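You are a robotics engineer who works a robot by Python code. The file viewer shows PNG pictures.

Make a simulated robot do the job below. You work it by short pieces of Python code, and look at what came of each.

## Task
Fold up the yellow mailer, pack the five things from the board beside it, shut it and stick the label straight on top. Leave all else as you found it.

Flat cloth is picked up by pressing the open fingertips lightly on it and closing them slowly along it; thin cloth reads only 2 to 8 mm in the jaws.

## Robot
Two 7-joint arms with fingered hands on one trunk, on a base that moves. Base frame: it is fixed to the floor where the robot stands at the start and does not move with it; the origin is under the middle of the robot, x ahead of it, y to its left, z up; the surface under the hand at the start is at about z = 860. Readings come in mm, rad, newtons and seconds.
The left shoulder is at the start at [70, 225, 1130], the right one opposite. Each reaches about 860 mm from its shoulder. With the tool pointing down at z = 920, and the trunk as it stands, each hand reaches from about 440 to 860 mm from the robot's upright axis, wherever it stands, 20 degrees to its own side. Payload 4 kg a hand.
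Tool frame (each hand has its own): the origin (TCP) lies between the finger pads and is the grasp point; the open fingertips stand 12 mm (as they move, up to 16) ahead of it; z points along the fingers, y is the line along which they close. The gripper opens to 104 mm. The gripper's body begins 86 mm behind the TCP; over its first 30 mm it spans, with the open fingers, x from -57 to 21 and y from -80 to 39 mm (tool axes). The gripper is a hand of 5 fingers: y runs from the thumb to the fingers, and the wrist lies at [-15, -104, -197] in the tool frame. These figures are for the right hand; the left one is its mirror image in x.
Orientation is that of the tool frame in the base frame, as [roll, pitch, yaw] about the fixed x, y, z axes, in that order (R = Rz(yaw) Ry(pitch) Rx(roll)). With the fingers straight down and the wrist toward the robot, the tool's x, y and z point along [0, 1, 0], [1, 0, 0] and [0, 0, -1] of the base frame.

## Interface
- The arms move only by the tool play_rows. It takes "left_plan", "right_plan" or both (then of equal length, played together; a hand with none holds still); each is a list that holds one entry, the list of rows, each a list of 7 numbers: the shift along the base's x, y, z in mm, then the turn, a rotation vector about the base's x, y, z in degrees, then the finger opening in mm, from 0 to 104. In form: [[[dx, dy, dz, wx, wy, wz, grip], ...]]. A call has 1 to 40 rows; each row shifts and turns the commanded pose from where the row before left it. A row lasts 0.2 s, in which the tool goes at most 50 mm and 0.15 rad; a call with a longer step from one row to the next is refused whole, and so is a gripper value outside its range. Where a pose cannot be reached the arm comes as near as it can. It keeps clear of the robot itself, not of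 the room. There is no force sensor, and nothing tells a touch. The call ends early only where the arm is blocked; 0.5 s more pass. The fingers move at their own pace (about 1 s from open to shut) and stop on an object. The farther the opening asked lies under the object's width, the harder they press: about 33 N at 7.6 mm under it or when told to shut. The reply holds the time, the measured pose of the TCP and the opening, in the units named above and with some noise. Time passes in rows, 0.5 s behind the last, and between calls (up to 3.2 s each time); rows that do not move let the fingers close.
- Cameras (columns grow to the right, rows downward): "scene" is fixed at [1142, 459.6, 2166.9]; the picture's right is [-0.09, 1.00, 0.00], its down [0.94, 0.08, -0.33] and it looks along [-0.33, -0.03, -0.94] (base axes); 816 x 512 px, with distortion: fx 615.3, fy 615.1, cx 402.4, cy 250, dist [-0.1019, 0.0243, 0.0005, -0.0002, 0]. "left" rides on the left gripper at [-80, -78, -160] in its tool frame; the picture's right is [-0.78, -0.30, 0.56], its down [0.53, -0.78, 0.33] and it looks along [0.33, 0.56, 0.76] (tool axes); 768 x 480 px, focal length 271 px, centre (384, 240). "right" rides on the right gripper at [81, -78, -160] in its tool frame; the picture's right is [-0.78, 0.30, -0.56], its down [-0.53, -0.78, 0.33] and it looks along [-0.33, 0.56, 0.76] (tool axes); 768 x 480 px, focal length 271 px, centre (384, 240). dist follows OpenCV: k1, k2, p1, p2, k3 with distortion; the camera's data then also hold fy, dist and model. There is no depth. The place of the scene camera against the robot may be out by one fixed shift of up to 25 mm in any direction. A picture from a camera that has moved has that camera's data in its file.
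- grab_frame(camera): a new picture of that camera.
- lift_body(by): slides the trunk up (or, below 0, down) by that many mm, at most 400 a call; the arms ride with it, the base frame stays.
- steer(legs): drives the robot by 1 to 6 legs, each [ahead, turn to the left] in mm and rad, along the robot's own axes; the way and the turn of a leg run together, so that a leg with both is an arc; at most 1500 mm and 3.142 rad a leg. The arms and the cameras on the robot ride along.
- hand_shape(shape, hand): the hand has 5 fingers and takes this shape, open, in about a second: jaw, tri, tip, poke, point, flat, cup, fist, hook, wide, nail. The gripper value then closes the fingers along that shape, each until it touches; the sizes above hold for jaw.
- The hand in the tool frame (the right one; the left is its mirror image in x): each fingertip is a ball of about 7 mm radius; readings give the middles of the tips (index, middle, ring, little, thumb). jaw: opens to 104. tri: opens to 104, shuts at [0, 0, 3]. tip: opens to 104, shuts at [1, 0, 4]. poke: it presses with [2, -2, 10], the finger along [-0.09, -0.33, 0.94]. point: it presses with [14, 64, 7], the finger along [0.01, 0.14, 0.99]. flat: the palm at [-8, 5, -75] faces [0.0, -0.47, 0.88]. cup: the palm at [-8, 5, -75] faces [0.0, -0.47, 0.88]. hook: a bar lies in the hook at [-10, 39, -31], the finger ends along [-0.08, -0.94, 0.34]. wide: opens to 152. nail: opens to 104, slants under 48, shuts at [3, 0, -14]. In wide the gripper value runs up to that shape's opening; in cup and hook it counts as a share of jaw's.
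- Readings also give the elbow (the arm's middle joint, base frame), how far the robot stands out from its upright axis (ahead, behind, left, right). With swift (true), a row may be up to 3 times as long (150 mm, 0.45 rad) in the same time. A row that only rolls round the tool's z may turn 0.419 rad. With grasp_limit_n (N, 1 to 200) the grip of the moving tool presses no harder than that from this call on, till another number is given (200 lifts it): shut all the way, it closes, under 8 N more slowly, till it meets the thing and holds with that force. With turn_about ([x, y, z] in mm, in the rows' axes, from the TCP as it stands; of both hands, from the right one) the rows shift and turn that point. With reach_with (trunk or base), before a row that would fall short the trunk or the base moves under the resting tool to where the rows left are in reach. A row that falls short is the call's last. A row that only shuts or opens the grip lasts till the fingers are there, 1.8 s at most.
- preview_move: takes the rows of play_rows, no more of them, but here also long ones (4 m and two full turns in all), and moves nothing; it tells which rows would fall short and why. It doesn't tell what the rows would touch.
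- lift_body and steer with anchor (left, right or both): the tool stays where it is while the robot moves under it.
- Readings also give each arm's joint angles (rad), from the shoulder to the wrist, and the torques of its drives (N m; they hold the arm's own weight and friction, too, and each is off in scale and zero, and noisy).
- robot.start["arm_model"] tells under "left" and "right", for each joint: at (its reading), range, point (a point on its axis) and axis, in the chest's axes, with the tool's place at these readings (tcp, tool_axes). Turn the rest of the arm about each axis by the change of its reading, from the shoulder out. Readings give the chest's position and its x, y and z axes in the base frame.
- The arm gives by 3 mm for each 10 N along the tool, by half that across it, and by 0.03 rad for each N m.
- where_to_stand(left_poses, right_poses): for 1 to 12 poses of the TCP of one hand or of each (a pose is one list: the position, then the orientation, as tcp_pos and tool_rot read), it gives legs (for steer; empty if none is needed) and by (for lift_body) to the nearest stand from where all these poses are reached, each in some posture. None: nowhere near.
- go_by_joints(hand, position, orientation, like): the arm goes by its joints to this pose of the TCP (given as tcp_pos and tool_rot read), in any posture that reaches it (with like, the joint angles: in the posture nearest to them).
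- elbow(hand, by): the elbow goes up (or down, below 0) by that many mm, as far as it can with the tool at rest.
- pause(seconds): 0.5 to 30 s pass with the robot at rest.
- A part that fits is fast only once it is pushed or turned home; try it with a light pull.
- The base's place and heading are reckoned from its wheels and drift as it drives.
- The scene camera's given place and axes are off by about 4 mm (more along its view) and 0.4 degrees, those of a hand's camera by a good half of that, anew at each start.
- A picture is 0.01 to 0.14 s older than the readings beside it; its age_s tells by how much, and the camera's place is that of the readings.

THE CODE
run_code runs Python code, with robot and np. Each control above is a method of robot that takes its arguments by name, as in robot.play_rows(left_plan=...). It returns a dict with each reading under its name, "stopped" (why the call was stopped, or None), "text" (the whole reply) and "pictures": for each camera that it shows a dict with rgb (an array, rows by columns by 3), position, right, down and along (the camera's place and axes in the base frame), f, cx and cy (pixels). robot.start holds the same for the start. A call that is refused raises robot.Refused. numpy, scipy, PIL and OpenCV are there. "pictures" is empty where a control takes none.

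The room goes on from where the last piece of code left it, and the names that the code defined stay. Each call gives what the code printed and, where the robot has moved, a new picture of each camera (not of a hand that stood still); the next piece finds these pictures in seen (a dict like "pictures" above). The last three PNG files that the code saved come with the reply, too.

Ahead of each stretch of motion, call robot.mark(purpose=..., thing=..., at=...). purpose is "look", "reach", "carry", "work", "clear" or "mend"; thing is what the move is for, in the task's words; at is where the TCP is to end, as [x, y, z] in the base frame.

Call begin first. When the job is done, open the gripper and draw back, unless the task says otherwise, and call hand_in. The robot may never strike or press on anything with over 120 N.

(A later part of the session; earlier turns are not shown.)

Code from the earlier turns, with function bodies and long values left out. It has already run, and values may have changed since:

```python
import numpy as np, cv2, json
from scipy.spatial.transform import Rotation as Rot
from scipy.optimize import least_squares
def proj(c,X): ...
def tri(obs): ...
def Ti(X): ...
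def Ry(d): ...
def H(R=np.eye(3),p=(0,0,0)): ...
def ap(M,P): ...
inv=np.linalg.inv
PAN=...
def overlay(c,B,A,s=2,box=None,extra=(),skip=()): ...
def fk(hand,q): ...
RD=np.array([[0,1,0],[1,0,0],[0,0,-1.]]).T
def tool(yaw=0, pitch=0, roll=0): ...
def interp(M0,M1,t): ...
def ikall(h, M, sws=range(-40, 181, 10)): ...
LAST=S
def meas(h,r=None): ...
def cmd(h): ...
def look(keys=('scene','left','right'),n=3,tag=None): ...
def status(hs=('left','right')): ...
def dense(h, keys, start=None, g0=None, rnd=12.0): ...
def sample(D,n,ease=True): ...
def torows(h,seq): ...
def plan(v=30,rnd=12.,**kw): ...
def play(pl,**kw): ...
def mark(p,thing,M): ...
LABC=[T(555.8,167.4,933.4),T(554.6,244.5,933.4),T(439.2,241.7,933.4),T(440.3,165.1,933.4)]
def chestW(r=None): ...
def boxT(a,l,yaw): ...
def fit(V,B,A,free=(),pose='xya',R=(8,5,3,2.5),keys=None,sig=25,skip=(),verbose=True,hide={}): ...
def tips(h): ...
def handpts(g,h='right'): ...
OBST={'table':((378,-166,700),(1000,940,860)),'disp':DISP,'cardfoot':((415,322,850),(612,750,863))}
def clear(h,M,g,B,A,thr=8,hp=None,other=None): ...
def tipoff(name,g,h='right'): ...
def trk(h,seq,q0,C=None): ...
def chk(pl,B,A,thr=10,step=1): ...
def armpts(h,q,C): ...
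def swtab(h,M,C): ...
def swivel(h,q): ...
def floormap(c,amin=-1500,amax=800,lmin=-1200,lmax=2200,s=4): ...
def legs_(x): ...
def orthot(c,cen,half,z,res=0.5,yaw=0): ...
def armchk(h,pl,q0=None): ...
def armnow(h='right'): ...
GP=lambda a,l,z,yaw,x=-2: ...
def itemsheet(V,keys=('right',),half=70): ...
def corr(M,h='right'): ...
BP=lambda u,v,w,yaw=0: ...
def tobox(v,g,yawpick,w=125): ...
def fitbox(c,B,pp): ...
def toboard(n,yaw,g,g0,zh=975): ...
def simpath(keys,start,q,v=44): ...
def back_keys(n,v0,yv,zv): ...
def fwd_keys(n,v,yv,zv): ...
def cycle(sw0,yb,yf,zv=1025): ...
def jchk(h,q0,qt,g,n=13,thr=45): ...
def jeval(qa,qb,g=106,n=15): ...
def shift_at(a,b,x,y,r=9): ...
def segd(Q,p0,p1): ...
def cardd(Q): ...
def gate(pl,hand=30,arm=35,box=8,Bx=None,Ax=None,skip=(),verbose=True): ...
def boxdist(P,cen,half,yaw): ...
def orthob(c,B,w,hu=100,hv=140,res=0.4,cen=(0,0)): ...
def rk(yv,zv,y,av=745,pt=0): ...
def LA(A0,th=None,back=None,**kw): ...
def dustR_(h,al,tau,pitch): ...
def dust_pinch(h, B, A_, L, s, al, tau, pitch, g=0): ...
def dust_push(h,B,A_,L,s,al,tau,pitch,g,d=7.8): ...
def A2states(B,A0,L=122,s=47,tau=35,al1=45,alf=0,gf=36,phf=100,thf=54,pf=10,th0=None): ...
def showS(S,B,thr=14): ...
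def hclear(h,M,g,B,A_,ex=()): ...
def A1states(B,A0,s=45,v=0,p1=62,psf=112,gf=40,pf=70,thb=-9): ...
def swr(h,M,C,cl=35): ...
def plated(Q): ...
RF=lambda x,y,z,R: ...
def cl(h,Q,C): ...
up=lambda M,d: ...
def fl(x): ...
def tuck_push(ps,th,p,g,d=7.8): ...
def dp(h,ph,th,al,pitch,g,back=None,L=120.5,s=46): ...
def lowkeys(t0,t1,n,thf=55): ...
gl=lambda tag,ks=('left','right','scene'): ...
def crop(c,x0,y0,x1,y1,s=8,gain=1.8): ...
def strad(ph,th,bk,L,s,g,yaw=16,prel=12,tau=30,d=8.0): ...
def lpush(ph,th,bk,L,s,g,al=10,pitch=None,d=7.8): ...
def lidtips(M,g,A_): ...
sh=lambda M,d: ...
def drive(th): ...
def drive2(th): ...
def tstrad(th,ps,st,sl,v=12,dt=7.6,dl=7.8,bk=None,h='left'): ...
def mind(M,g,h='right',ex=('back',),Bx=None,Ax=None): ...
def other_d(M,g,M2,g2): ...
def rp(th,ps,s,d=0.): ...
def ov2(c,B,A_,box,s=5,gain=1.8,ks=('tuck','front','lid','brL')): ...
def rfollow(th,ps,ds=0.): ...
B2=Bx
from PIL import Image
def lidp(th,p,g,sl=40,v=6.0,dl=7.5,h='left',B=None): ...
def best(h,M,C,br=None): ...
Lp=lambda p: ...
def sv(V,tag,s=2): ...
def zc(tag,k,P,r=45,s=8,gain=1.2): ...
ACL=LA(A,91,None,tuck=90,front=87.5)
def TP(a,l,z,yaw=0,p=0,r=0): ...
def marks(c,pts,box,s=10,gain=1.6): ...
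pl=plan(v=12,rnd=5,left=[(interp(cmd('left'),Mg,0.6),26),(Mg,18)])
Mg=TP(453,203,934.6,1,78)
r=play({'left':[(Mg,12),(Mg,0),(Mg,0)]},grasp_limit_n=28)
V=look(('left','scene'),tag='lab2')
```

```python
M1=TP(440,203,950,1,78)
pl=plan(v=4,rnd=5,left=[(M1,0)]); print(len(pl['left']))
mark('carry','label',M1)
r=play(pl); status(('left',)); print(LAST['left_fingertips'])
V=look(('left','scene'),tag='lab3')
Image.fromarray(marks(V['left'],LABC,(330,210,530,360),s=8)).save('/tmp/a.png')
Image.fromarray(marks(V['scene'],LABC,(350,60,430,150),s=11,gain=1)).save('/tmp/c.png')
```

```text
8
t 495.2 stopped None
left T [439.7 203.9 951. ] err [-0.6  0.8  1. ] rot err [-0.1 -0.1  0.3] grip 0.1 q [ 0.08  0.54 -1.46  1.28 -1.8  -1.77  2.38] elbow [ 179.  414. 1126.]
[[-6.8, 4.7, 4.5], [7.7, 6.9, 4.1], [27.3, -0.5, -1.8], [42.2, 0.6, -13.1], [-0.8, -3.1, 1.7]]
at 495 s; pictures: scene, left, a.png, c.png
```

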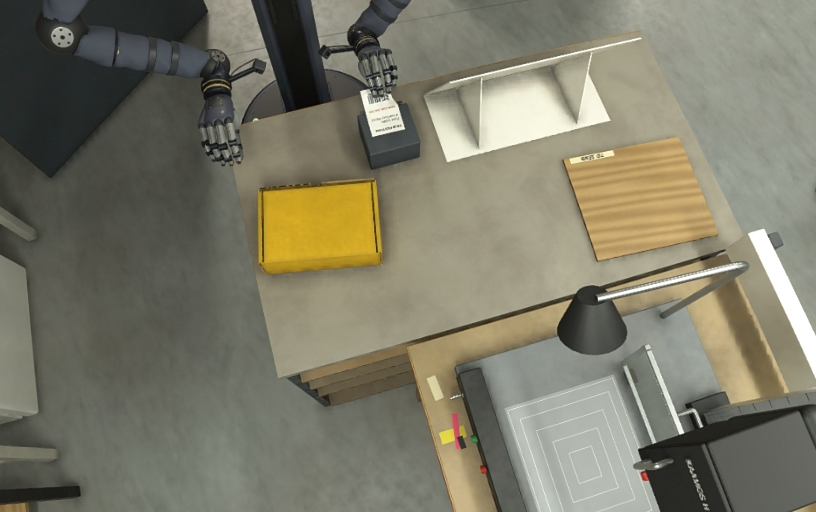

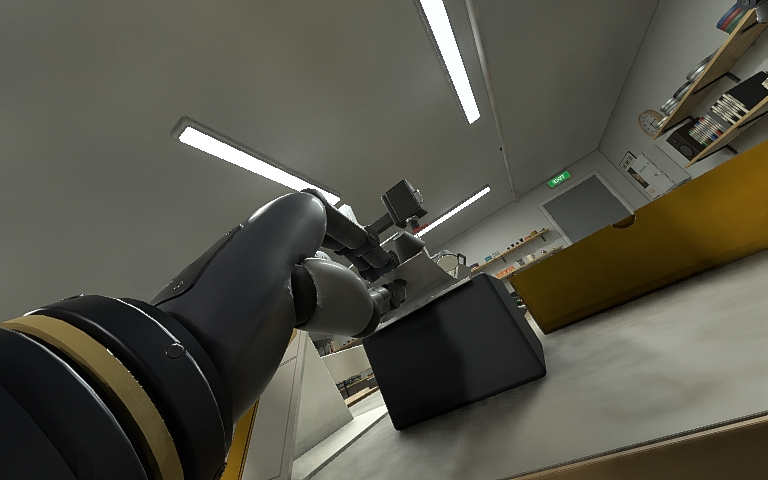

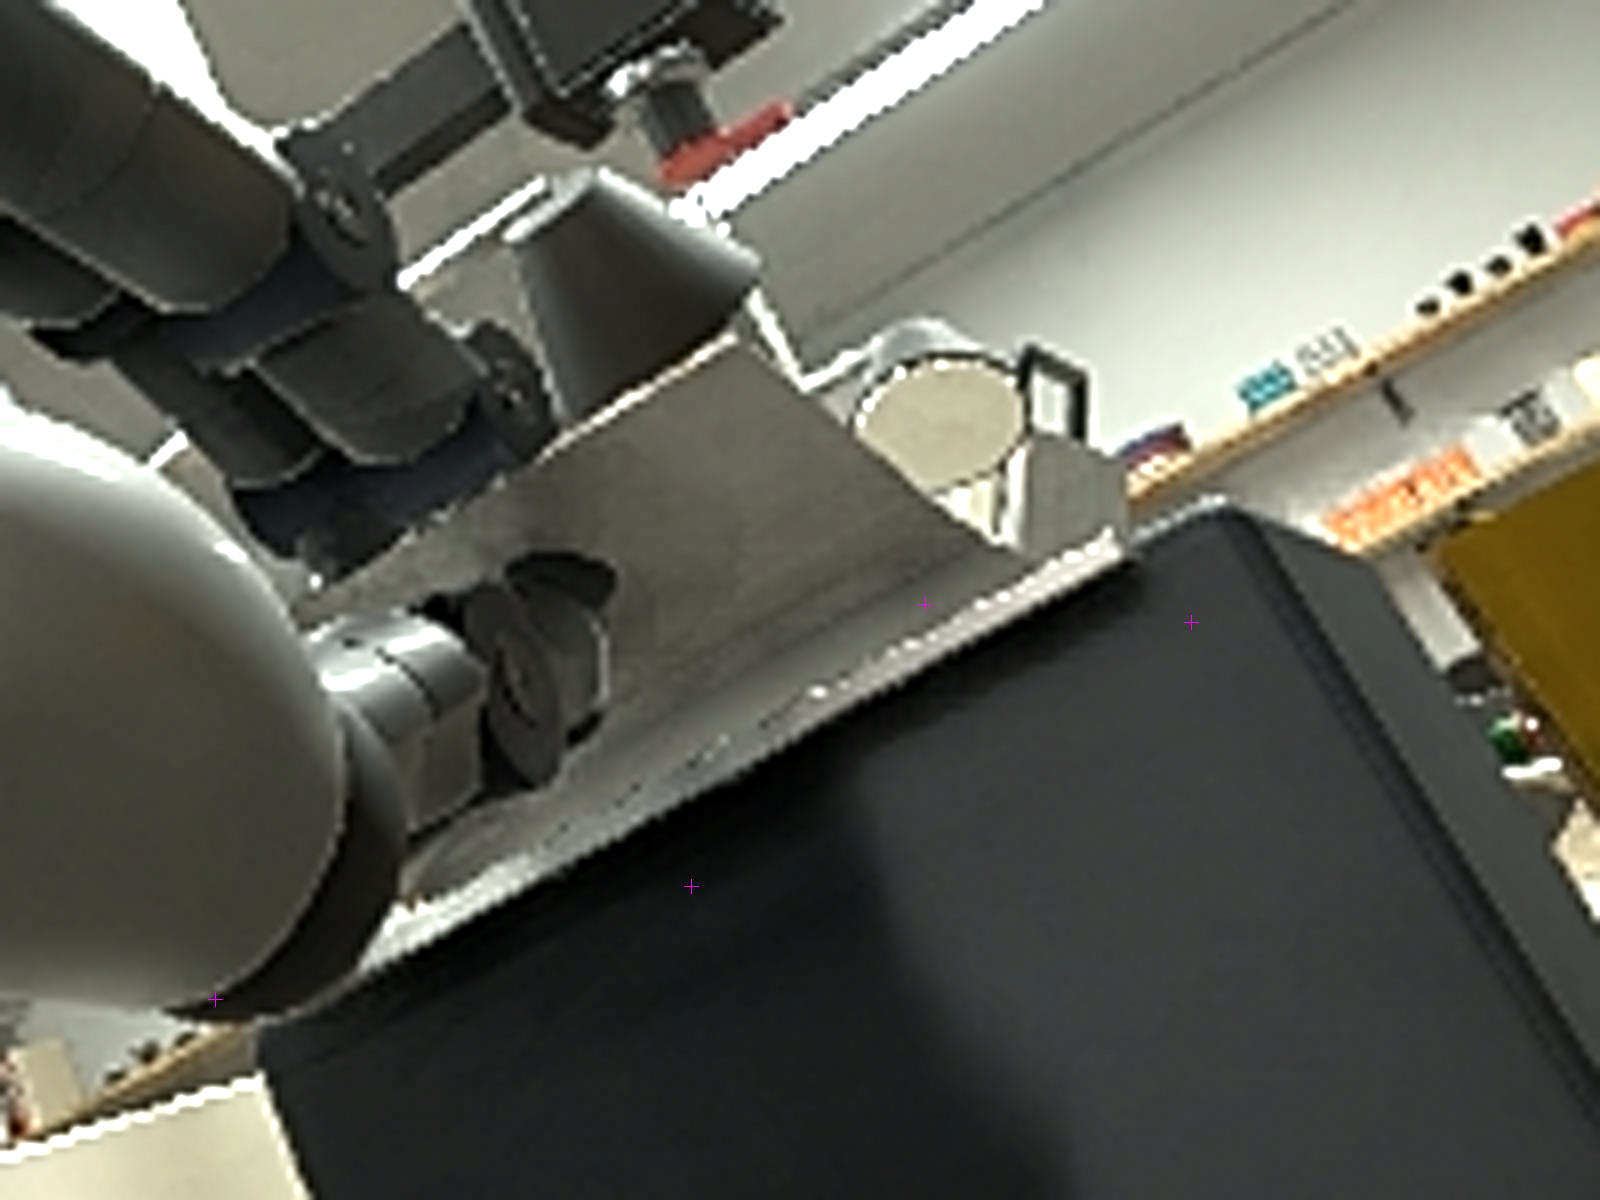

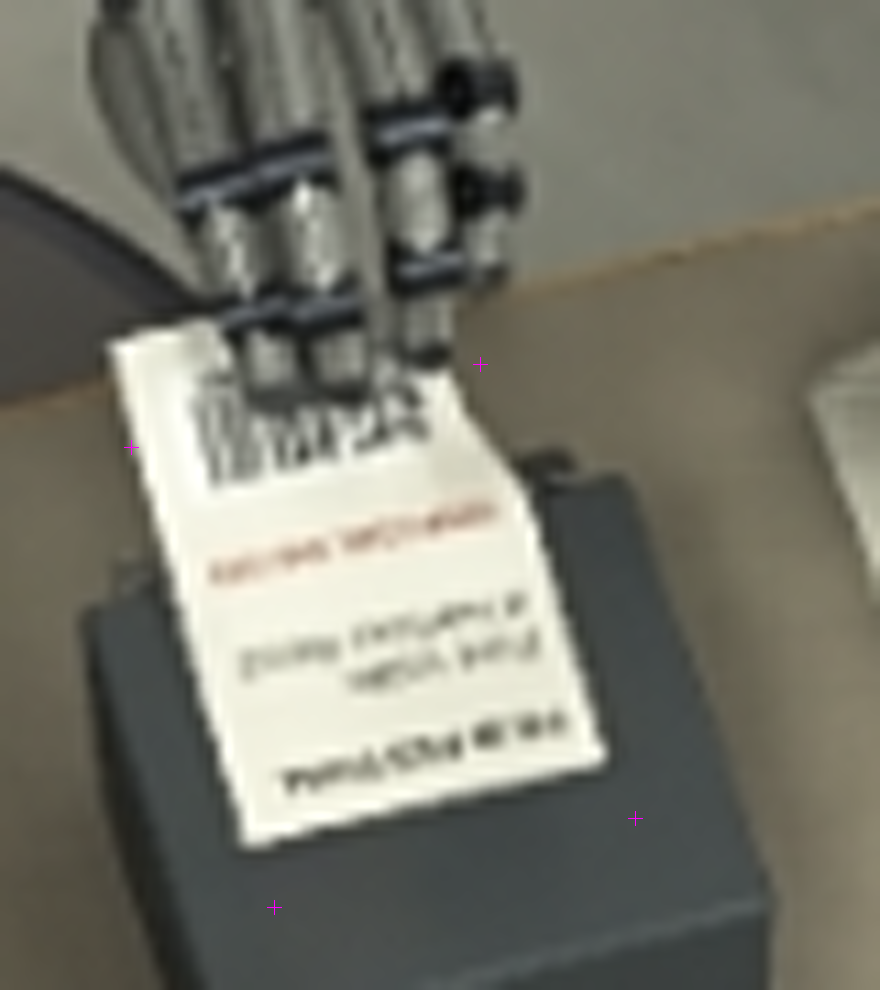

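```python
keys=[(TP(446,200,1005,1,78),0),(TP(520,150,1045,-4,76),0)]
pl=plan(v=18,rnd=25,left=keys); print(len(pl['left']))
chk(pl,B2,ACL,thr=30)
if gate(pl,Bx=B2,Ax=ACL,skip=('disp',)):
    mark('carry','label',keys[-1][0]); r=play(pl); status(('left',)); print(LAST['left_fingertips'])
    V=look(tag='lab4')
    Image.fromarray(crop(V['left'],330,210,560,400,s=6,gain=1.5)).save('/tmp/a.png')
    Image.fromarray(crop(V['scene'],300,50,430,170,s=9,gain=1)).save('/tmp/c.png')
```

```text
11
0  | l [-298.  148.   96.] disp:thT17 label:thT6
1  | l [-296.  147.  108.] disp:thT24 label:thT18
2  | l [-292.  146.  123.] 
3  | l [-287.  143.  136.] 
4  | l [-278.  140.  146.] 
5  | l [-267.  135.  155.] 
6  | l [-254.  129.  162.] 
7  | l [-241.  124.  169.] 
8  | l [-227.  118.  176.] 
9  | l [-216.  113.  181.] 
10  | l [-210.  110.  184.] 
left arm-card 167 hand-card 80 disp 17 box (149, 'front:thT') ikerr 0.0 sw 60 q [ 0.25  0.63 -1.43  1.66 -1.71 -1.48  2.14]
t 498.0 stopped None
left T [ 520.8  151.1 1044.9] err [ 0.4  1.3 -0.1] rot err [ 0.3 -0.2  0.2] grip 0.1 q [ 0.23  0.63 -1.41  1.66 -1.72 -1.47  2.14] elbow [ 226.  436. 1148.]
[[-5.3, 6.5, 4.2], [13.6, 3.0, 2.3], [27.3, -2.6, -2.1], [42.2, 0.6, -13.1], [0.0, -1.9, 2.6]]
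at 498 s; pictures: scene, left, a.png, c.png
```

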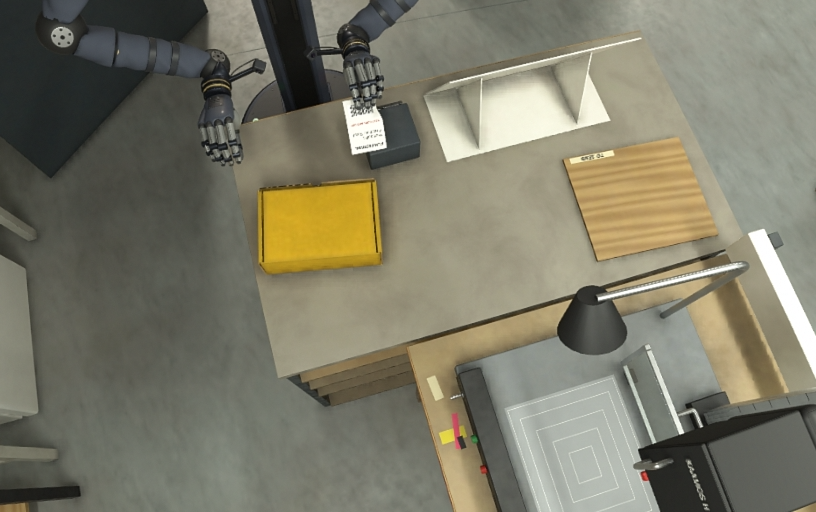

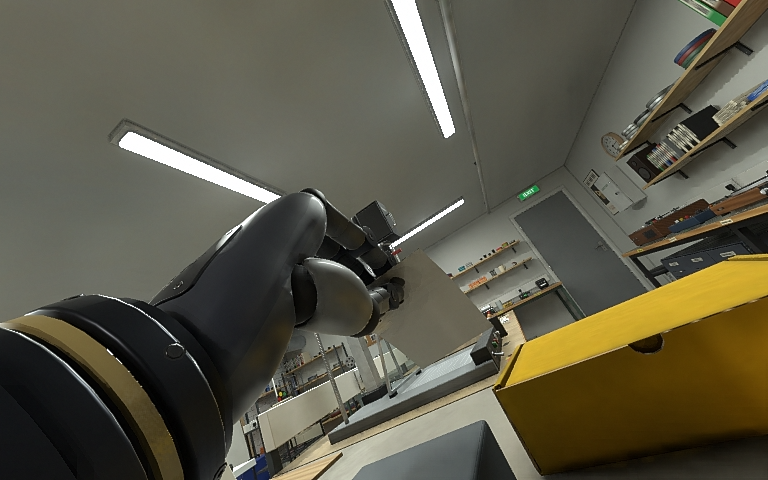

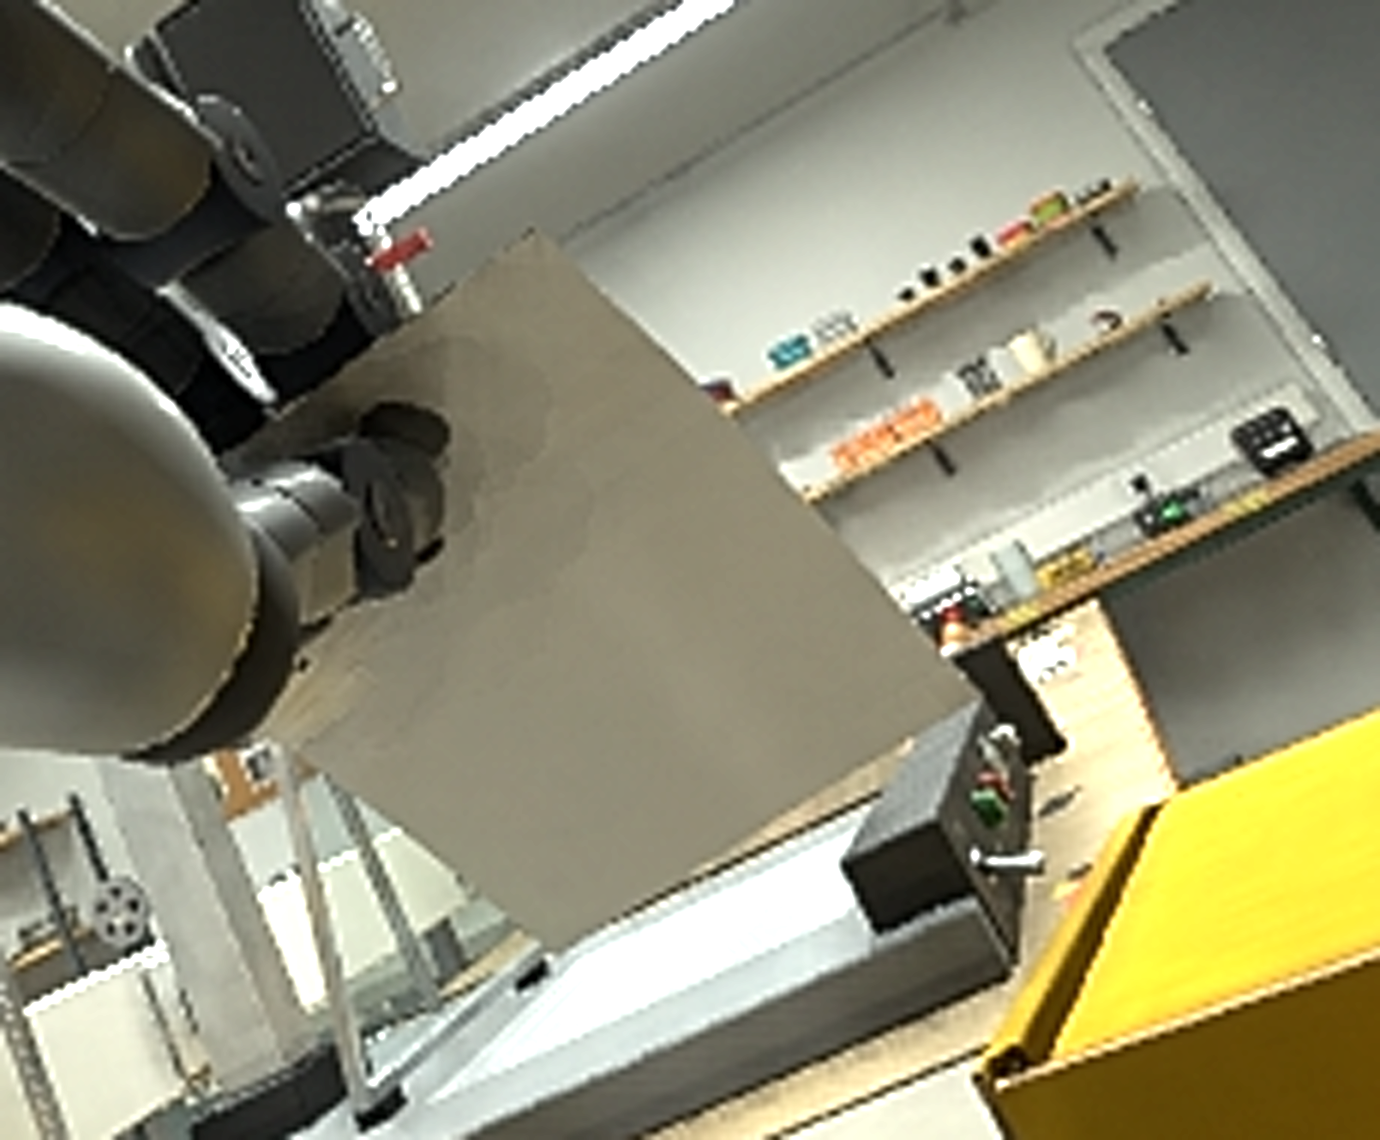

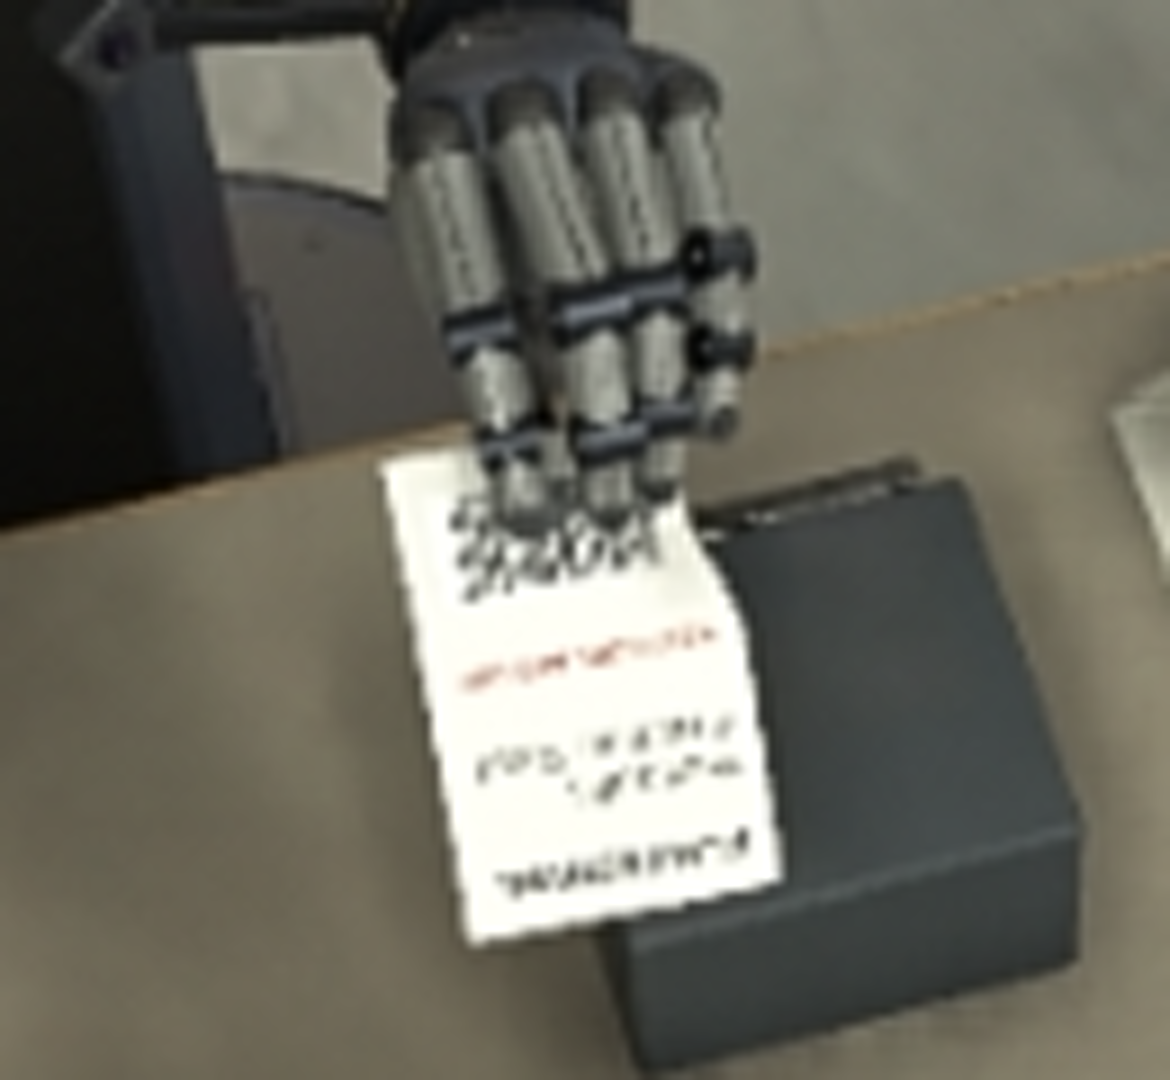

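```python
px=lambda x,y,x0,y0,s:(x0+(x+.5)/s-.5,y0+(y+.5)/s-.5)
ML=meas('left')
LP={}
for nm,(a_,b_) in dict(NR=((535,228),(380,462)),FR=((985,705),(470,946)),FL=((556,955),(782,878))).items():
    X,e=tri([(V['left'],px(*a_,330,210,6)),(V['scene'],px(*b_,300,50,9))]); LP[nm]=X
    print(nm,Ti(X).round(1),'tool',ap(inv(ML),X).round(1),e)
print(np.linalg.norm(LP['FR']-LP['FL']),np.linalg.norm(LP['FR']-LP['NR']))
Bs,_=fit(V,B2,ACL,keys=['scene']); Bh,_=fit(V,B2,ACL,keys=['left','right']); Ba,_=fit(V,B2,ACL)
Image.fromarray(overlay(V['scene'],Bs,ACL,s=8,box=(245,165,395,285),skip=[k for k in PAN if k not in ('lid','back','outL','outR','front')])).save('/tmp/a.png')
```

```text
NR [ 511.3  113.4 1056.7] tool [-38.2  10.   -9.6] [array([ 0.8, -0.2]), array([ 0.2, -0.1])]
FR [603.3 108.1 987.8] tool [-37.7 -35.2  96.2] [array([ 0.6, -0.2]), array([ 0.2, -0.1])]
FL [601.7 184.7 982.1] tool [ 38.6 -42.6  91.2] [array([ 0.1, -0. ]), array([ 0., -0.])]
76.75007963951118 115.09535254623349
box [712.4   4.6 861.2] rpy [  0.    0.  -10.1] {} n [('scene', 386)] med 0.7
box [709.8   3.5 861.2] rpy [  0.    0.  -10.6] {} n [('left', 148), ('right', 191)] med 0.8
box [712.1   3.7 861.2] rpy [  0.    0.  -10.3] {} n [('scene', 389), ('left', 147), ('right', 190)] med 0.76
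at 498 s; pictures: a.png
```

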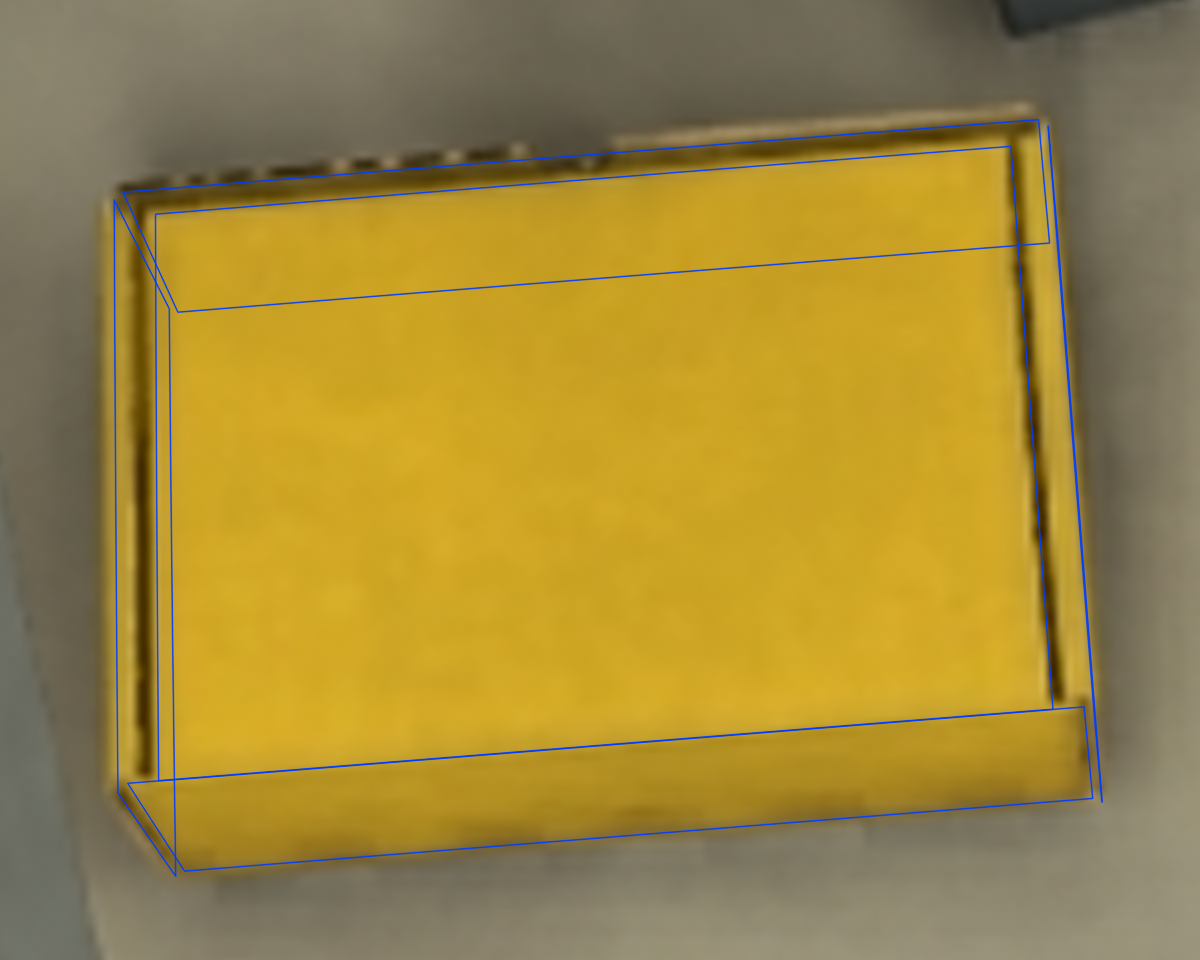

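```python
B3=boxT(710,3.7,-10.2)
def labframe(LP,M):
    p={k:ap(inv(M),X) for k,X in LP.items()}
    e2=p['FL']-p['FR']; e2/=np.linalg.norm(e2); e1=p['FR']-p['NR']; e1/=np.linalg.norm(e1)
    u,_,vt=np.linalg.svd(np.c_[e1,e2,np.cross(e1,e2)]); return H(u@vt,(p['FL']+p['FR'])/2)   # origin: middle of far edge; x toward far end
LT=labframe(LP,ML); print('tcp in label frame',ap(inv(LT),np.zeros(3)).round(1))
def lay(u,v,w,slope): return B3@H(Ry(slope),(u,v,w))@inv(LT)
def ypr(M,B=None):
    R=(inv(B3 if B is None else B)@M)[:3,:3]@RD.T; y,p,r=Rot.from_matrix(R).as_euler('ZYX',degrees=True); return np.round([y,-p,r],1)
Mh=lay(58,-8,95,34); print(ap(inv(B3),Mh[:3,3]).round(1),ypr(Mh))
C=chestW()
def armdisp(h,q):
    P_,R_=armpts(h,q,C); lo,hi=map(np.array,OBST['disp']); return round((np.linalg.norm(np.maximum(np.maximum(lo-P_,P_-hi),0),axis=1)-R_).min())
Ml=B3@H((inv(B3)@lay(58,-8,95,39))[:3,:3],(-43,-8,104))
Q,E=trk('left',[interp(cmd('left'),Mh,t) for t in np.linspace(0,1,8)]+[interp(Mh,Ml,t) for t in np.linspace(0,1,4)],LAST['left_joint angles'])
print(ypr(Ml),Q[-1].round(2),swivel('left',Q[-1]),armdisp('left',Q[-1]),clear('left',Ml,0,B3,ACL,thr=40))
for yw in (0,20,40,60,80):
  for p in (4,):
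    Mr=B3@H(tool(yw,p,0),(40,-8,86))
    mid=B3@H(tool(yw/2,25,0),(-30,-120,150))
    Q,E=trk('right',[interp(cmd('right'),mid,t) for t in np.linspace(0,1,14)]+[interp(mid,Mr,t) for t in np.linspace(0,1,14)],LAST['right_joint angles'])
    print(yw,p,E.max().round(1),Q[-1].round(2),round(swivel('right',Q[-1])),'maxstep',np.abs(np.diff(Q,axis=0)).max().round(2),clear('right',Mr,0,B3,ACL,thr=60,other=('left',Ml,0)).split()[-1])
```

```text
tcp in label frame [-101.5    1.    -1. ]
[-26.7  -7.  150.9] [-28.4  77.9  24.6]
[-20.4  73.3  16.3] [ 0.53  0.06 -1.47  0.71 -1.75 -1.24  2.54] 60.576932855613585 5 front:thP3 lid:thP9 tuck:thP9 table:wrist17 disp:wrist19
0 4 0.0 [ 0.66 -0.18 -0.47  0.85  2.81  0.95 -2.36] 10 maxstep 0.24 OTHER:thP14
20 4 16.5 [ 0.6  -0.29 -0.13  0.88  2.81  0.81 -2.95] -10 maxstep 0.68 OTHER:thP16
40 4 20.6 [ 1.4   0.02 -2.52  0.84  1.53 -0.09  0.72] 139 maxstep 1.29 OTHER:thP20
60 4 0.0 [ 1.28  0.07 -2.24  0.61  2.78 -0.37 -1.06] 124 maxstep 0.17 OTHER:thP28
80 4 9.8 [ 1.13 -0.08 -1.84  0.13  2.57 -0.85 -1.51] 109 maxstep 0.3 OTHER:thP39
at 498 s; pictures: none, as the robot has not moved
```

```python
Mw=B3@H(tool(8,6,0),(25,-85,165)); Mp=B3@H(tool(8,3,0),(39,-12,84))
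sol=[s for s in ikall('right',inv(C)@Mw,range(30,121,15)) if s[1][5]<0]
for s in sol: print(s[0],s[1].round(2),round(s[3],2))
qt=[s for s in sol if s[0]==75][0][1]; q0=np.array(LAST['right_joint angles'])
for t in np.linspace(0,1,15):
    q=q0*(1-t)+qt*t; F,pts=fk('right',q); M=C@F
    print(round(t,2),Ti(M[:3,3]).round(),ypr(M),clear('right',M,36,B3,ACL,thr=70,other=('left',meas('left'),0)))
Q,E=trk('right',[interp(Mw,Mp,t) for t in np.linspace(0,1,6)],qt); print(Q[-1].round(2),E.max())
for v in (-15,):
  for sl,w in ((43,113),(45,113),(41,113)):
    Ml=B3@H((inv(B3)@lay(58,v,95,sl))[:3,:3],(-33,v+1,w))
    Q,E=trk('left',[interp(cmd('left'),Mh,t) for t in np.linspace(0,1,8)]+[interp(Mh,Ml,t) for t in np.linspace(0,1,4)],LAST['left_joint angles'])
    print(sl,ypr(Ml),Q[-1].round(2),round(swivel('left',Q[-1])),armdisp('left',Q[-1]),clear('left',Ml,18,B3,ACL,thr=40,other=('right',Mp,0)))
```

```text
30 [ 0.6   0.19 -0.63  1.41  0.06 -1.18  0.63] 0.59
45 [ 0.72  0.31 -0.87  1.41  0.18 -1.15  0.82] 0.71
60 [ 0.86  0.4  -1.12  1.41  0.3  -1.11  1.01] 0.8
75 [ 1.03  0.45 -1.4   1.41  0.41 -1.05  1.19] 0.85
90 [ 1.21  0.45 -1.68  1.41  0.51 -0.97  1.38] 0.85
105 [ 1.39  0.41 -1.96  1.41  0.59 -0.88  1.56] 0.61
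120 [ 1.54  0.33 -2.22  1.41  0.66 -0.78  1.75] 0.35
0.0 [ 542. -129.  994.] [ 1.7 53.   8.1] OTHER:cam62
0.07 [ 560.  -76. 1014.] [ 2.2 54.4 21.8] OTHER:cam63
0.14 [ 567.  -28. 1033.] [ 5.7 54.7 31.7] OTHER:cam70
0.21 [ 566.   14. 1046.] [12.3 54.  37.4] 
0.29 [ 561.   47. 1052.] [21.2 52.1 39.2] 
0.36 [ 554.   72. 1051.] [30.7 48.7 38.1] OTHER:ixT47
0.43 [ 551.   86. 1044.] [39.3 43.7 35.6] OTHER:ixT29
0.5 [ 552.   91. 1031.] [45.6 37.1 32.6] OTHER:ixT24
0.57 [ 560.   87. 1017.] [49.1 29.5 29.2] OTHER:ixT35
0.64 [ 576.   74. 1003.] [49.3 21.6 25.6] front:riT61 lid:riT66 tuck:riT66 OTHER:ixM60
0.71 [599.  54. 993.] [46.4 14.3 21.2] front:riT47 lid:riT49 tuck:riT50
0.79 [627.  26. 989.] [40.4  8.3 16.1] front:thT42 lid:riT44 tuck:thT47
0.86 [658.  -7. 992.] [31.6  4.6 10.4] front:thT46 lid:thT46 tuck:thT49
0.93 [ 690.  -44. 1005.] [20.6  3.8  4.7] lid:thT58
1.0 [ 720.  -84. 1026.] [8. 6. 0.] 
[ 0.99  0.11 -1.43  0.89  0.4  -0.86  1.16] 0.00047368205218111117
43 [-16.6  69.5  12.3] [ 0.54  0.11 -1.44  0.85 -1.68 -1.14  2.44] 59 16 front:thP10 lid:thP14 tuck:thP15 disp:wrist27 OTHER:miT-4
45 [-15.2  67.6  10.8] [ 0.54  0.13 -1.43  0.9  -1.65 -1.1   2.4 ] 58 20 front:thP12 lid:thP16 tuck:thP17 disp:wrist29 OTHER:miT-5
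41 [-18.3  71.4  14.1] [ 0.55  0.08 -1.45  0.79 -1.71 -1.18  2.48] 59 13 front:thP8 lid:thP12 tuck:thP13 table:wrist34 disp:wrist27 OTHER:miT-4
at 498 s; pictures: none, as the robot has not moved
```

```python
labpts=np.array([LP['FR']*(1-s)*t+LP['FL']*s*t+(1-t)*(LP['NR']+s*(LP['FL']-LP['FR'])) for s in np.linspace(0,1,4) for t in np.linspace(0,1,5)])
def labd(M,g,h='right'):
    Pn,Rn,Nn=handpts(g,h); W_=ap(M,Pn); return round((np.linalg.norm(W_[:,None]-labpts[None],axis=2).min(1)-Rn).min())
for yw,p,pos,sw in ((45,10,(0,-110,165),90),(50,20,(-10,-110,165),90),(50,20,(-10,-110,165),105)):
    Mw=B3@H(tool(yw,p,0),pos)
    qt=[s for s in ikall('right',inv(C)@Mw,[sw]) if s[1][5]<0][0][1]; print(yw,p,pos,qt.round(2))
    for t in np.linspace(0,1,9):
        q=q0*(1-t)+qt*t; F,pts=fk('right',q); M=C@F
        print('  ',round(t,2),Ti(M[:3,3]).round(),ypr(M),'label',labd(M,36),clear('right',M,36,B3,ACL,thr=60,other=('left',meas('left'),0)))
```

```text
45 10 (0, -110, 165) [ 1.13  0.68 -1.59  1.47  0.92 -0.46  0.43]
   0.0 [ 542. -129.  994.] [ 1.7 53.   8.1] label 192 
   0.12 [ 572.  -75. 1021.] [ 6.3 55.5 20.3] label 175 
   0.25 [ 587.  -30. 1042.] [16.  56.2 25.6] label 133 
   0.38 [ 593.    2. 1051.] [29.3 54.1 24.6] label 106 
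   0.5 [ 598.   17. 1049.] [42.1 48.7 20.4] label 95 
   0.62 [ 608.   13. 1038.] [50.9 40.1 15.9] label 92 
   0.75 [ 628.  -10. 1026.] [54.4 29.6 11.5] label 107 
   0.88 [ 656.  -50. 1020.] [52.3 18.9  6.4] label 150 
   1.0 [ 691. -105. 1026.] [45. 10.  0.] label 216 
50 20 (-10, -110, 165) [ 1.04  0.75 -1.55  1.51  0.86 -0.23  0.37]
   0.0 [ 542. -129.  994.] [ 1.7 53.   8.1] label 192 
   0.12 [ 570.  -83. 1023.] [ 5.  56.4 20.1] label 184 
   0.25 [ 585.  -44. 1046.] [13.1 58.1 25.8] label 147 
   0.38 [ 592.  -16. 1058.] [25.5 57.5 25. ] label 123 
   0.5 [ 597.   -1. 1059.] [38.8 53.9 20.3] label 113 
   0.62 [ 606.   -2. 1050.] [49.1 47.2 14.9] label 112 
   0.75 [ 623.  -20. 1038.] [54.4 38.3 10.1] label 122 
   0.88 [ 648.  -54. 1028.] [54.5 28.7  5.4] label 153 
   1.0 [ 681. -103. 1026.] [50. 20.  0.] label 209 
50 20 (-10, -110, 165) [ 1.28  0.73 -1.9   1.51  0.15 -0.13  1.28]
   0.0 [ 542. -129.  994.] [ 1.7 53.   8.1] label 192 
   0.12 [ 564.  -68. 1039.] [ 1.7 59.  29.4] label 168 
   0.25 [ 560.  -17. 1070.] [10.7 61.4 40.3] label 121 
   0.38 [ 546.   17. 1078.] [28.6 60.  38.7] label 90 
   0.5 [ 536.   30. 1066.] [47.2 53.6 31.2] label 74 
   0.62 [ 541.   21. 1042.] [58.8 43.1 24. ] label 69 
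   0.75 [ 569.   -8. 1019.] [62.  31.6 17.2] label 92 
   0.88 [ 617.  -51. 1010.] [58.4 22.7  9.2] label 135 front:thT55 lid:thT58 tuck:thT59
   1.0 [ 681. -103. 1026.] [50. 20. -0.] label 209
at 498 s; pictures: none, as the robot has not moved
```

```python
Mw=B3@H(tool(42,8,0),(15,-95,160))
qt=[s for s in ikall('right',inv(C)@Mw,[90]) if s[1][5]<0][0][1]; print(qt.round(2))
p0=cmd('right')[:3,3]; p1=Mw[:3,3]; N=18; seqR=[]; q=q0.copy()
for i in range(1,N+1):
    t=i/N; t=0.5*t+0.5*(3*t*t-2*t**3)
    qw=(q0*(1-t)+qt*t)[4:]; p=p0*(1-t)+p1*t+np.array([0,0,30*np.sin(np.pi*t)])
    f=lambda x:np.r_[(C@fk('right',np.r_[x,qw])[0])[:3,3]-p,swivel('right',np.r_[x,qw])-90]
    q=np.r_[least_squares(f,q[:4]).x,qw]; seqR.append((C@fk('right',q)[0],36-20*t))
seqR[-1]=(Mw,16.)
Mh=lay(56,-15,97,39)
DL=dense('left',[(Mh,0)]); seqL=sample(DL,N)
pl={'left':seqL,'right':seqR}
print(np.array([[np.linalg.norm(r[:3]),np.linalg.norm(r[3:6])] for r in torows('right',seqR)]).round(1).T)
Q,E=trk('right',[m for m,g in seqR],q0); print(Q.round(2))
chk(pl,B3,ACL,thr=45); print([ypr(m).tolist() for m,g in seqR[::3]])
print(gate(pl,Bx=B3,Ax=ACL))
```

```text
[ 1.16  0.6  -1.61  1.38  0.91 -0.51  0.5 ]
[[ 6.8  8.5  9.9 11.  11.8 12.2 12.4 12.3 12.1 11.9 11.7 11.4 11.  10.5  9.7  8.7  7.4  5.9]
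 [ 3.3  3.8  4.2  4.4  4.5  4.7  4.9  5.3  5.7  6.1  6.3  6.3  6.2  5.9  5.4  4.9  4.2  3.4]]
[[ 0.71  0.7  -1.92  1.77  2.09  1.5  -0.86]
 [ 0.73  0.72 -1.92  1.76  2.06  1.45 -0.79]
 [ 0.76  0.74 -1.93  1.76  2.03  1.4  -0.7 ]
 [ 0.79  0.76 -1.94  1.74  2.    1.33 -0.61]
 [ 0.83  0.78 -1.95  1.73  1.96  1.25 -0.52]
 [ 0.88  0.8  -1.97  1.7   1.91  1.16 -0.43]
 [ 0.94  0.81 -1.98  1.68  1.86  1.06 -0.34]
 [ 1.    0.82 -2.01  1.65  1.81  0.95 -0.26]
 [ 1.08  0.83 -2.03  1.63  1.76  0.82 -0.18]
 [ 1.15  0.82 -2.06  1.6   1.72  0.69 -0.11]
 [ 1.23  0.8  -2.08  1.57  1.69  0.55 -0.06]
 [ 1.3   0.77 -2.1   1.54  1.69  0.42 -0.04]
 [ 1.36  0.73 -2.12  1.52  1.75  0.29 -0.07]
 [ 1.46  0.66 -2.23  1.49  1.93  0.23 -0.17]
 [ 1.57  0.55 -2.39  1.46  2.13  0.22 -0.23]
 [ 1.65  0.44 -2.52  1.43  2.31  0.22 -0.27]
 [ 1.66  0.39 -2.52  1.41  2.72  0.17 -0.64]
 [ 1.65  0.37 -2.52  1.37  2.81  0.14 -0.73]]
0  | l [-208.  107.  183.]  | r [-138. -158.  136.] 
1  | l [-199.  101.  182.]  | r [-132. -155.  141.] 
2  | l [-187.   93.  181.]  | r [-124. -152.  146.] 
3  | l [-176.   86.  179.]  | r [-115. -149.  152.] 
4  | l [-164.   78.  178.]  | r [-106. -145.  158.] 
5  | l [-153.   71.  176.] label:wrist42 | r [ -96. -141.  164.] 
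6  | l [-141.   63.  175.] disp:wrist42 label:wrist39 | r [ -86. -136.  169.] 
7  | l [-130.   56.  173.] disp:wrist38 label:wrist37 | r [ -75. -132.  173.] 
8  | l [-118.   48.  172.] disp:wrist34 label:wrist35 | r [ -64. -127.  176.] 
9  | l [-107.   41.  170.] disp:wrist31 label:wrist34 | r [ -53. -123.  177.] 
10  | l [-95.  33. 169.] disp:wrist29 label:wrist33 | r [ -42. -119.  177.] 
11  | l [-84.  26. 168.] disp:wrist27 label:wrist35 | r [ -32. -114.  176.] 
12  | l [-72.  18. 166.] disp:wrist25 label:wrist38 | r [ -22. -110.  173.] 
13  | l [-61.  11. 165.] disp:wrist26 label:wrist43 | r [ -13. -106.  171.] 
14  | l [-49.   3. 163.] disp:wrist29 | r [  -4. -103.  168.] 
15  | l [-38.  -5. 162.] disp:wrist33 | r [   4. -100.  165.] 
16  | l [-29. -11. 161.] disp:wrist38 | r [ 10. -97. 162.] 
17  | l [-24. -14. 160.] disp:wrist40 OTHER:ixT41 | r [ 15. -95. 160.] OTHER:ixM41
[[1.2, 52.9, 11.7], [-1.0, 52.4, 25.7], [8.5, 50.4, 30.7], [28.2, 42.8, 22.9], [41.7, 27.9, 12.7], [43.8, 13.8, 4.4]]
left arm-card 129 hand-card 125 disp 25 box (58, 'front:thP') ikerr 0.0 sw 59 q [ 0.58  0.16 -1.43  0.99 -1.67 -1.14  2.36]
right arm-card 454 hand-card 372 disp 215 box (65, 'front:thT') ikerr 8.0 sw 138 q [ 1.65  0.37 -2.52  1.37  2.81  0.14 -0.73]
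True
at 498 s; pictures: scene
```

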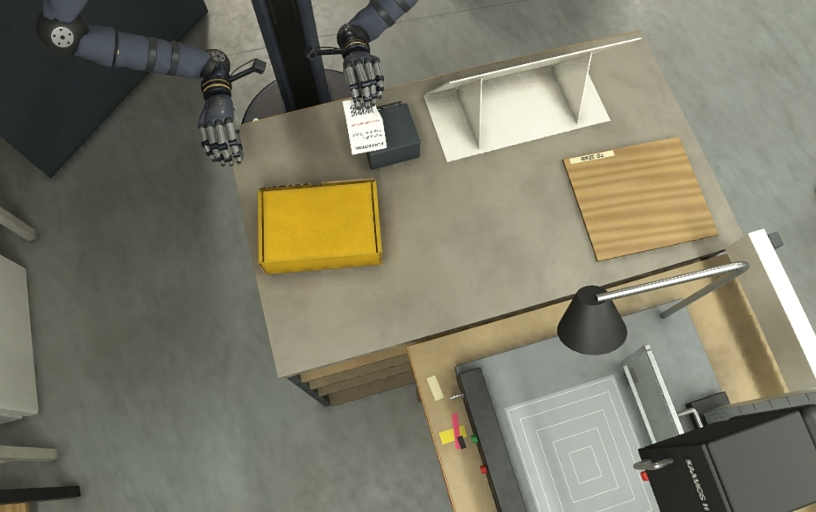

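```python
N=12; DL=dense('left',[(interp(cmd('left'),up(Mh,14),0.6),0),(Mh,0)],rnd=40); pl={'left':sample(DL,N),'right':[(m,36.) for m,g in seqR[:N]]}
chk(pl,B3,ACL,thr=35)
if gate(pl,Bx=B3,Ax=ACL):
    mark('carry','label',Mh); r=play(pl); status(); print(LAST['left_fingertips'])
    q0=np.array(LAST['right_joint angles'])
    for t in np.linspace(0,1,9):
        q=q0*(1-t)+qt*t; M=chestW()@fk('right',q)[0]
        print('  ',round(t,2),ap(inv(B3),M[:3,3]).round(),ypr(M),clear('right',M,36,B3,ACL,thr=60,other=('left',meas('left'),0)))
    V=look(tag='lab5')
```

```text
0  | l [-205.  105.  183.]  | r [-138. -158.  136.] 
1  | l [-191.   95.  181.]  | r [-132. -155.  141.] 
2  | l [-173.   82.  179.]  | r [-124. -152.  146.] 
3  | l [-155.   70.  177.]  | r [-115. -149.  152.] 
4  | l [-137.   58.  175.]  | r [-106. -145.  158.] 
5  | l [-120.   46.  173.]  | r [ -96. -141.  164.] 
6  | l [-102.   34.  171.] disp:wrist32 | r [ -86. -136.  169.] 
7  | l [-83.  22. 168.] disp:wrist29 | r [ -75. -132.  173.] 
8  | l [-65.  11. 166.] disp:wrist27 | r [ -64. -127.  176.] 
9  | l [-47.  -0. 163.] disp:wrist30 | r [ -53. -123.  177.] 
10  | l [-32.  -9. 161.]  | r [ -42. -119.  177.] 
11  | l [-24. -14. 160.]  | r [ -32. -114.  176.] 
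left arm-card 130 hand-card 127 disp 27 box (58, 'front:thP') ikerr 0.0 sw 59 q [ 0.58  0.16 -1.43  0.99 -1.67 -1.14  2.36]
right arm-card 454 hand-card 372 disp 215 box (64, 'front:thT') ikerr 0.0 sw 115 q [ 1.3   0.77 -2.1   1.54  1.69  0.42 -0.04]
t 501.1 stopped None
left T [ 683.7   -6.8 1020.3] err [-0.3 -1.1 -1. ] rot err [ 0.3 -0.3  0.2] grip 0.1 q [ 0.58  0.16 -1.43  0.98 -1.67 -1.14  2.36] elbow [ 333.  287. 1146.]
right T [ 660.2 -103.2 1037.4] err [1.7 0.5 0.5] rot err [-0.1  0.   0.1] grip 37.7 q [ 1.3   0.77 -2.12  1.53  1.68  0.43 -0.02] elbow [ 365. -416. 1340.]
[[-5.3, 6.5, 4.2], [11.5, 5.3, 3.3], [27.3, -2.6, -2.1], [42.2, 0.6, -13.1], [1.6, -2.9, 1.4]]
   0.0 [ -31. -115.  175.] [38.6 33.3 15.9] OTHER:ixT45
   0.12 [-35. -99. 172.] [42.4 30.2 15.1] OTHER:ixT27
   0.25 [-37. -88. 168.] [45.3 26.9 13.9] OTHER:ixT15
   0.38 [-35. -81. 164.] [47.4 23.5 12.3] OTHER:ixT7
   0.5 [-31. -77. 161.] [48.5 20.  10.4] OTHER:ixT4
   0.62 [-23. -77. 159.] [48.5 16.6  8.2] OTHER:ixT4
   0.75 [-13. -80. 158.] [47.4 13.4  5.7] OTHER:ixT11
   0.88 [ -0. -86. 158.] [45.3 10.5  2.9] OTHER:ixT24
   1.0 [ 14. -95. 160.] [42.  8.  0.] OTHER:ixM40
at 501 s; pictures: scene, right, left
```

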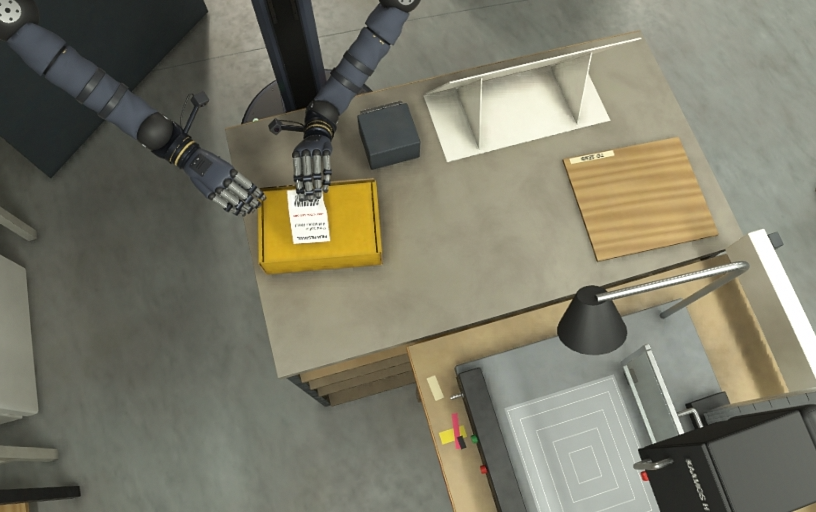

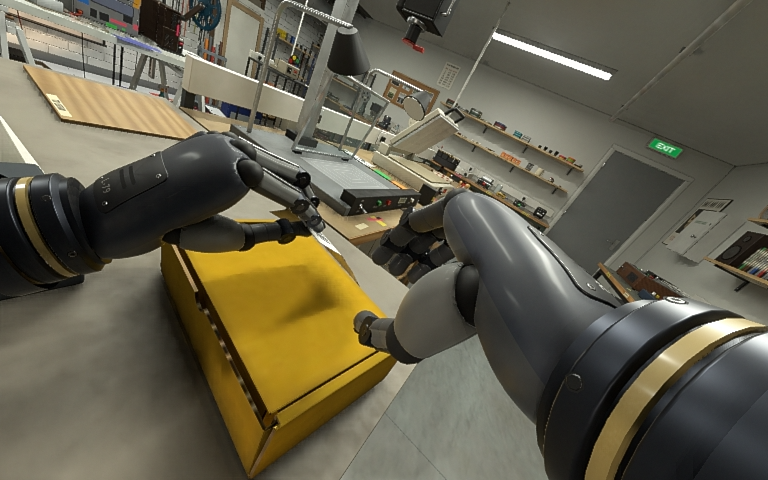

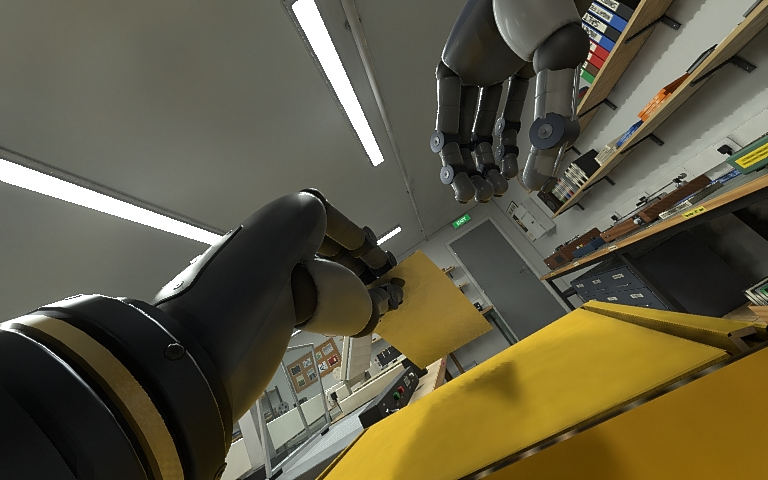

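```python
ML=meas('left'); pred=[ap(ML@inv(getML) if False else ML,ap(LT,p)) for p in ([0,-38.4,0],[0,38.4,0],[-115,-38.4,0])]
Image.fromarray(marks(V['left'],pred,(350,230,520,390),s=8,gain=1.5)).save('/tmp/a.png')
Image.fromarray(marks(V['scene'],pred,(270,170,350,260),s=12,gain=0.95)).save('/tmp/c.png')
Image.fromarray(marks(V['right'],pred,(250,190,400,310),s=9,gain=1.4)).save('/tmp/b.png')
```

```text
at 501 s; pictures: a.png, c.png, b.png
```

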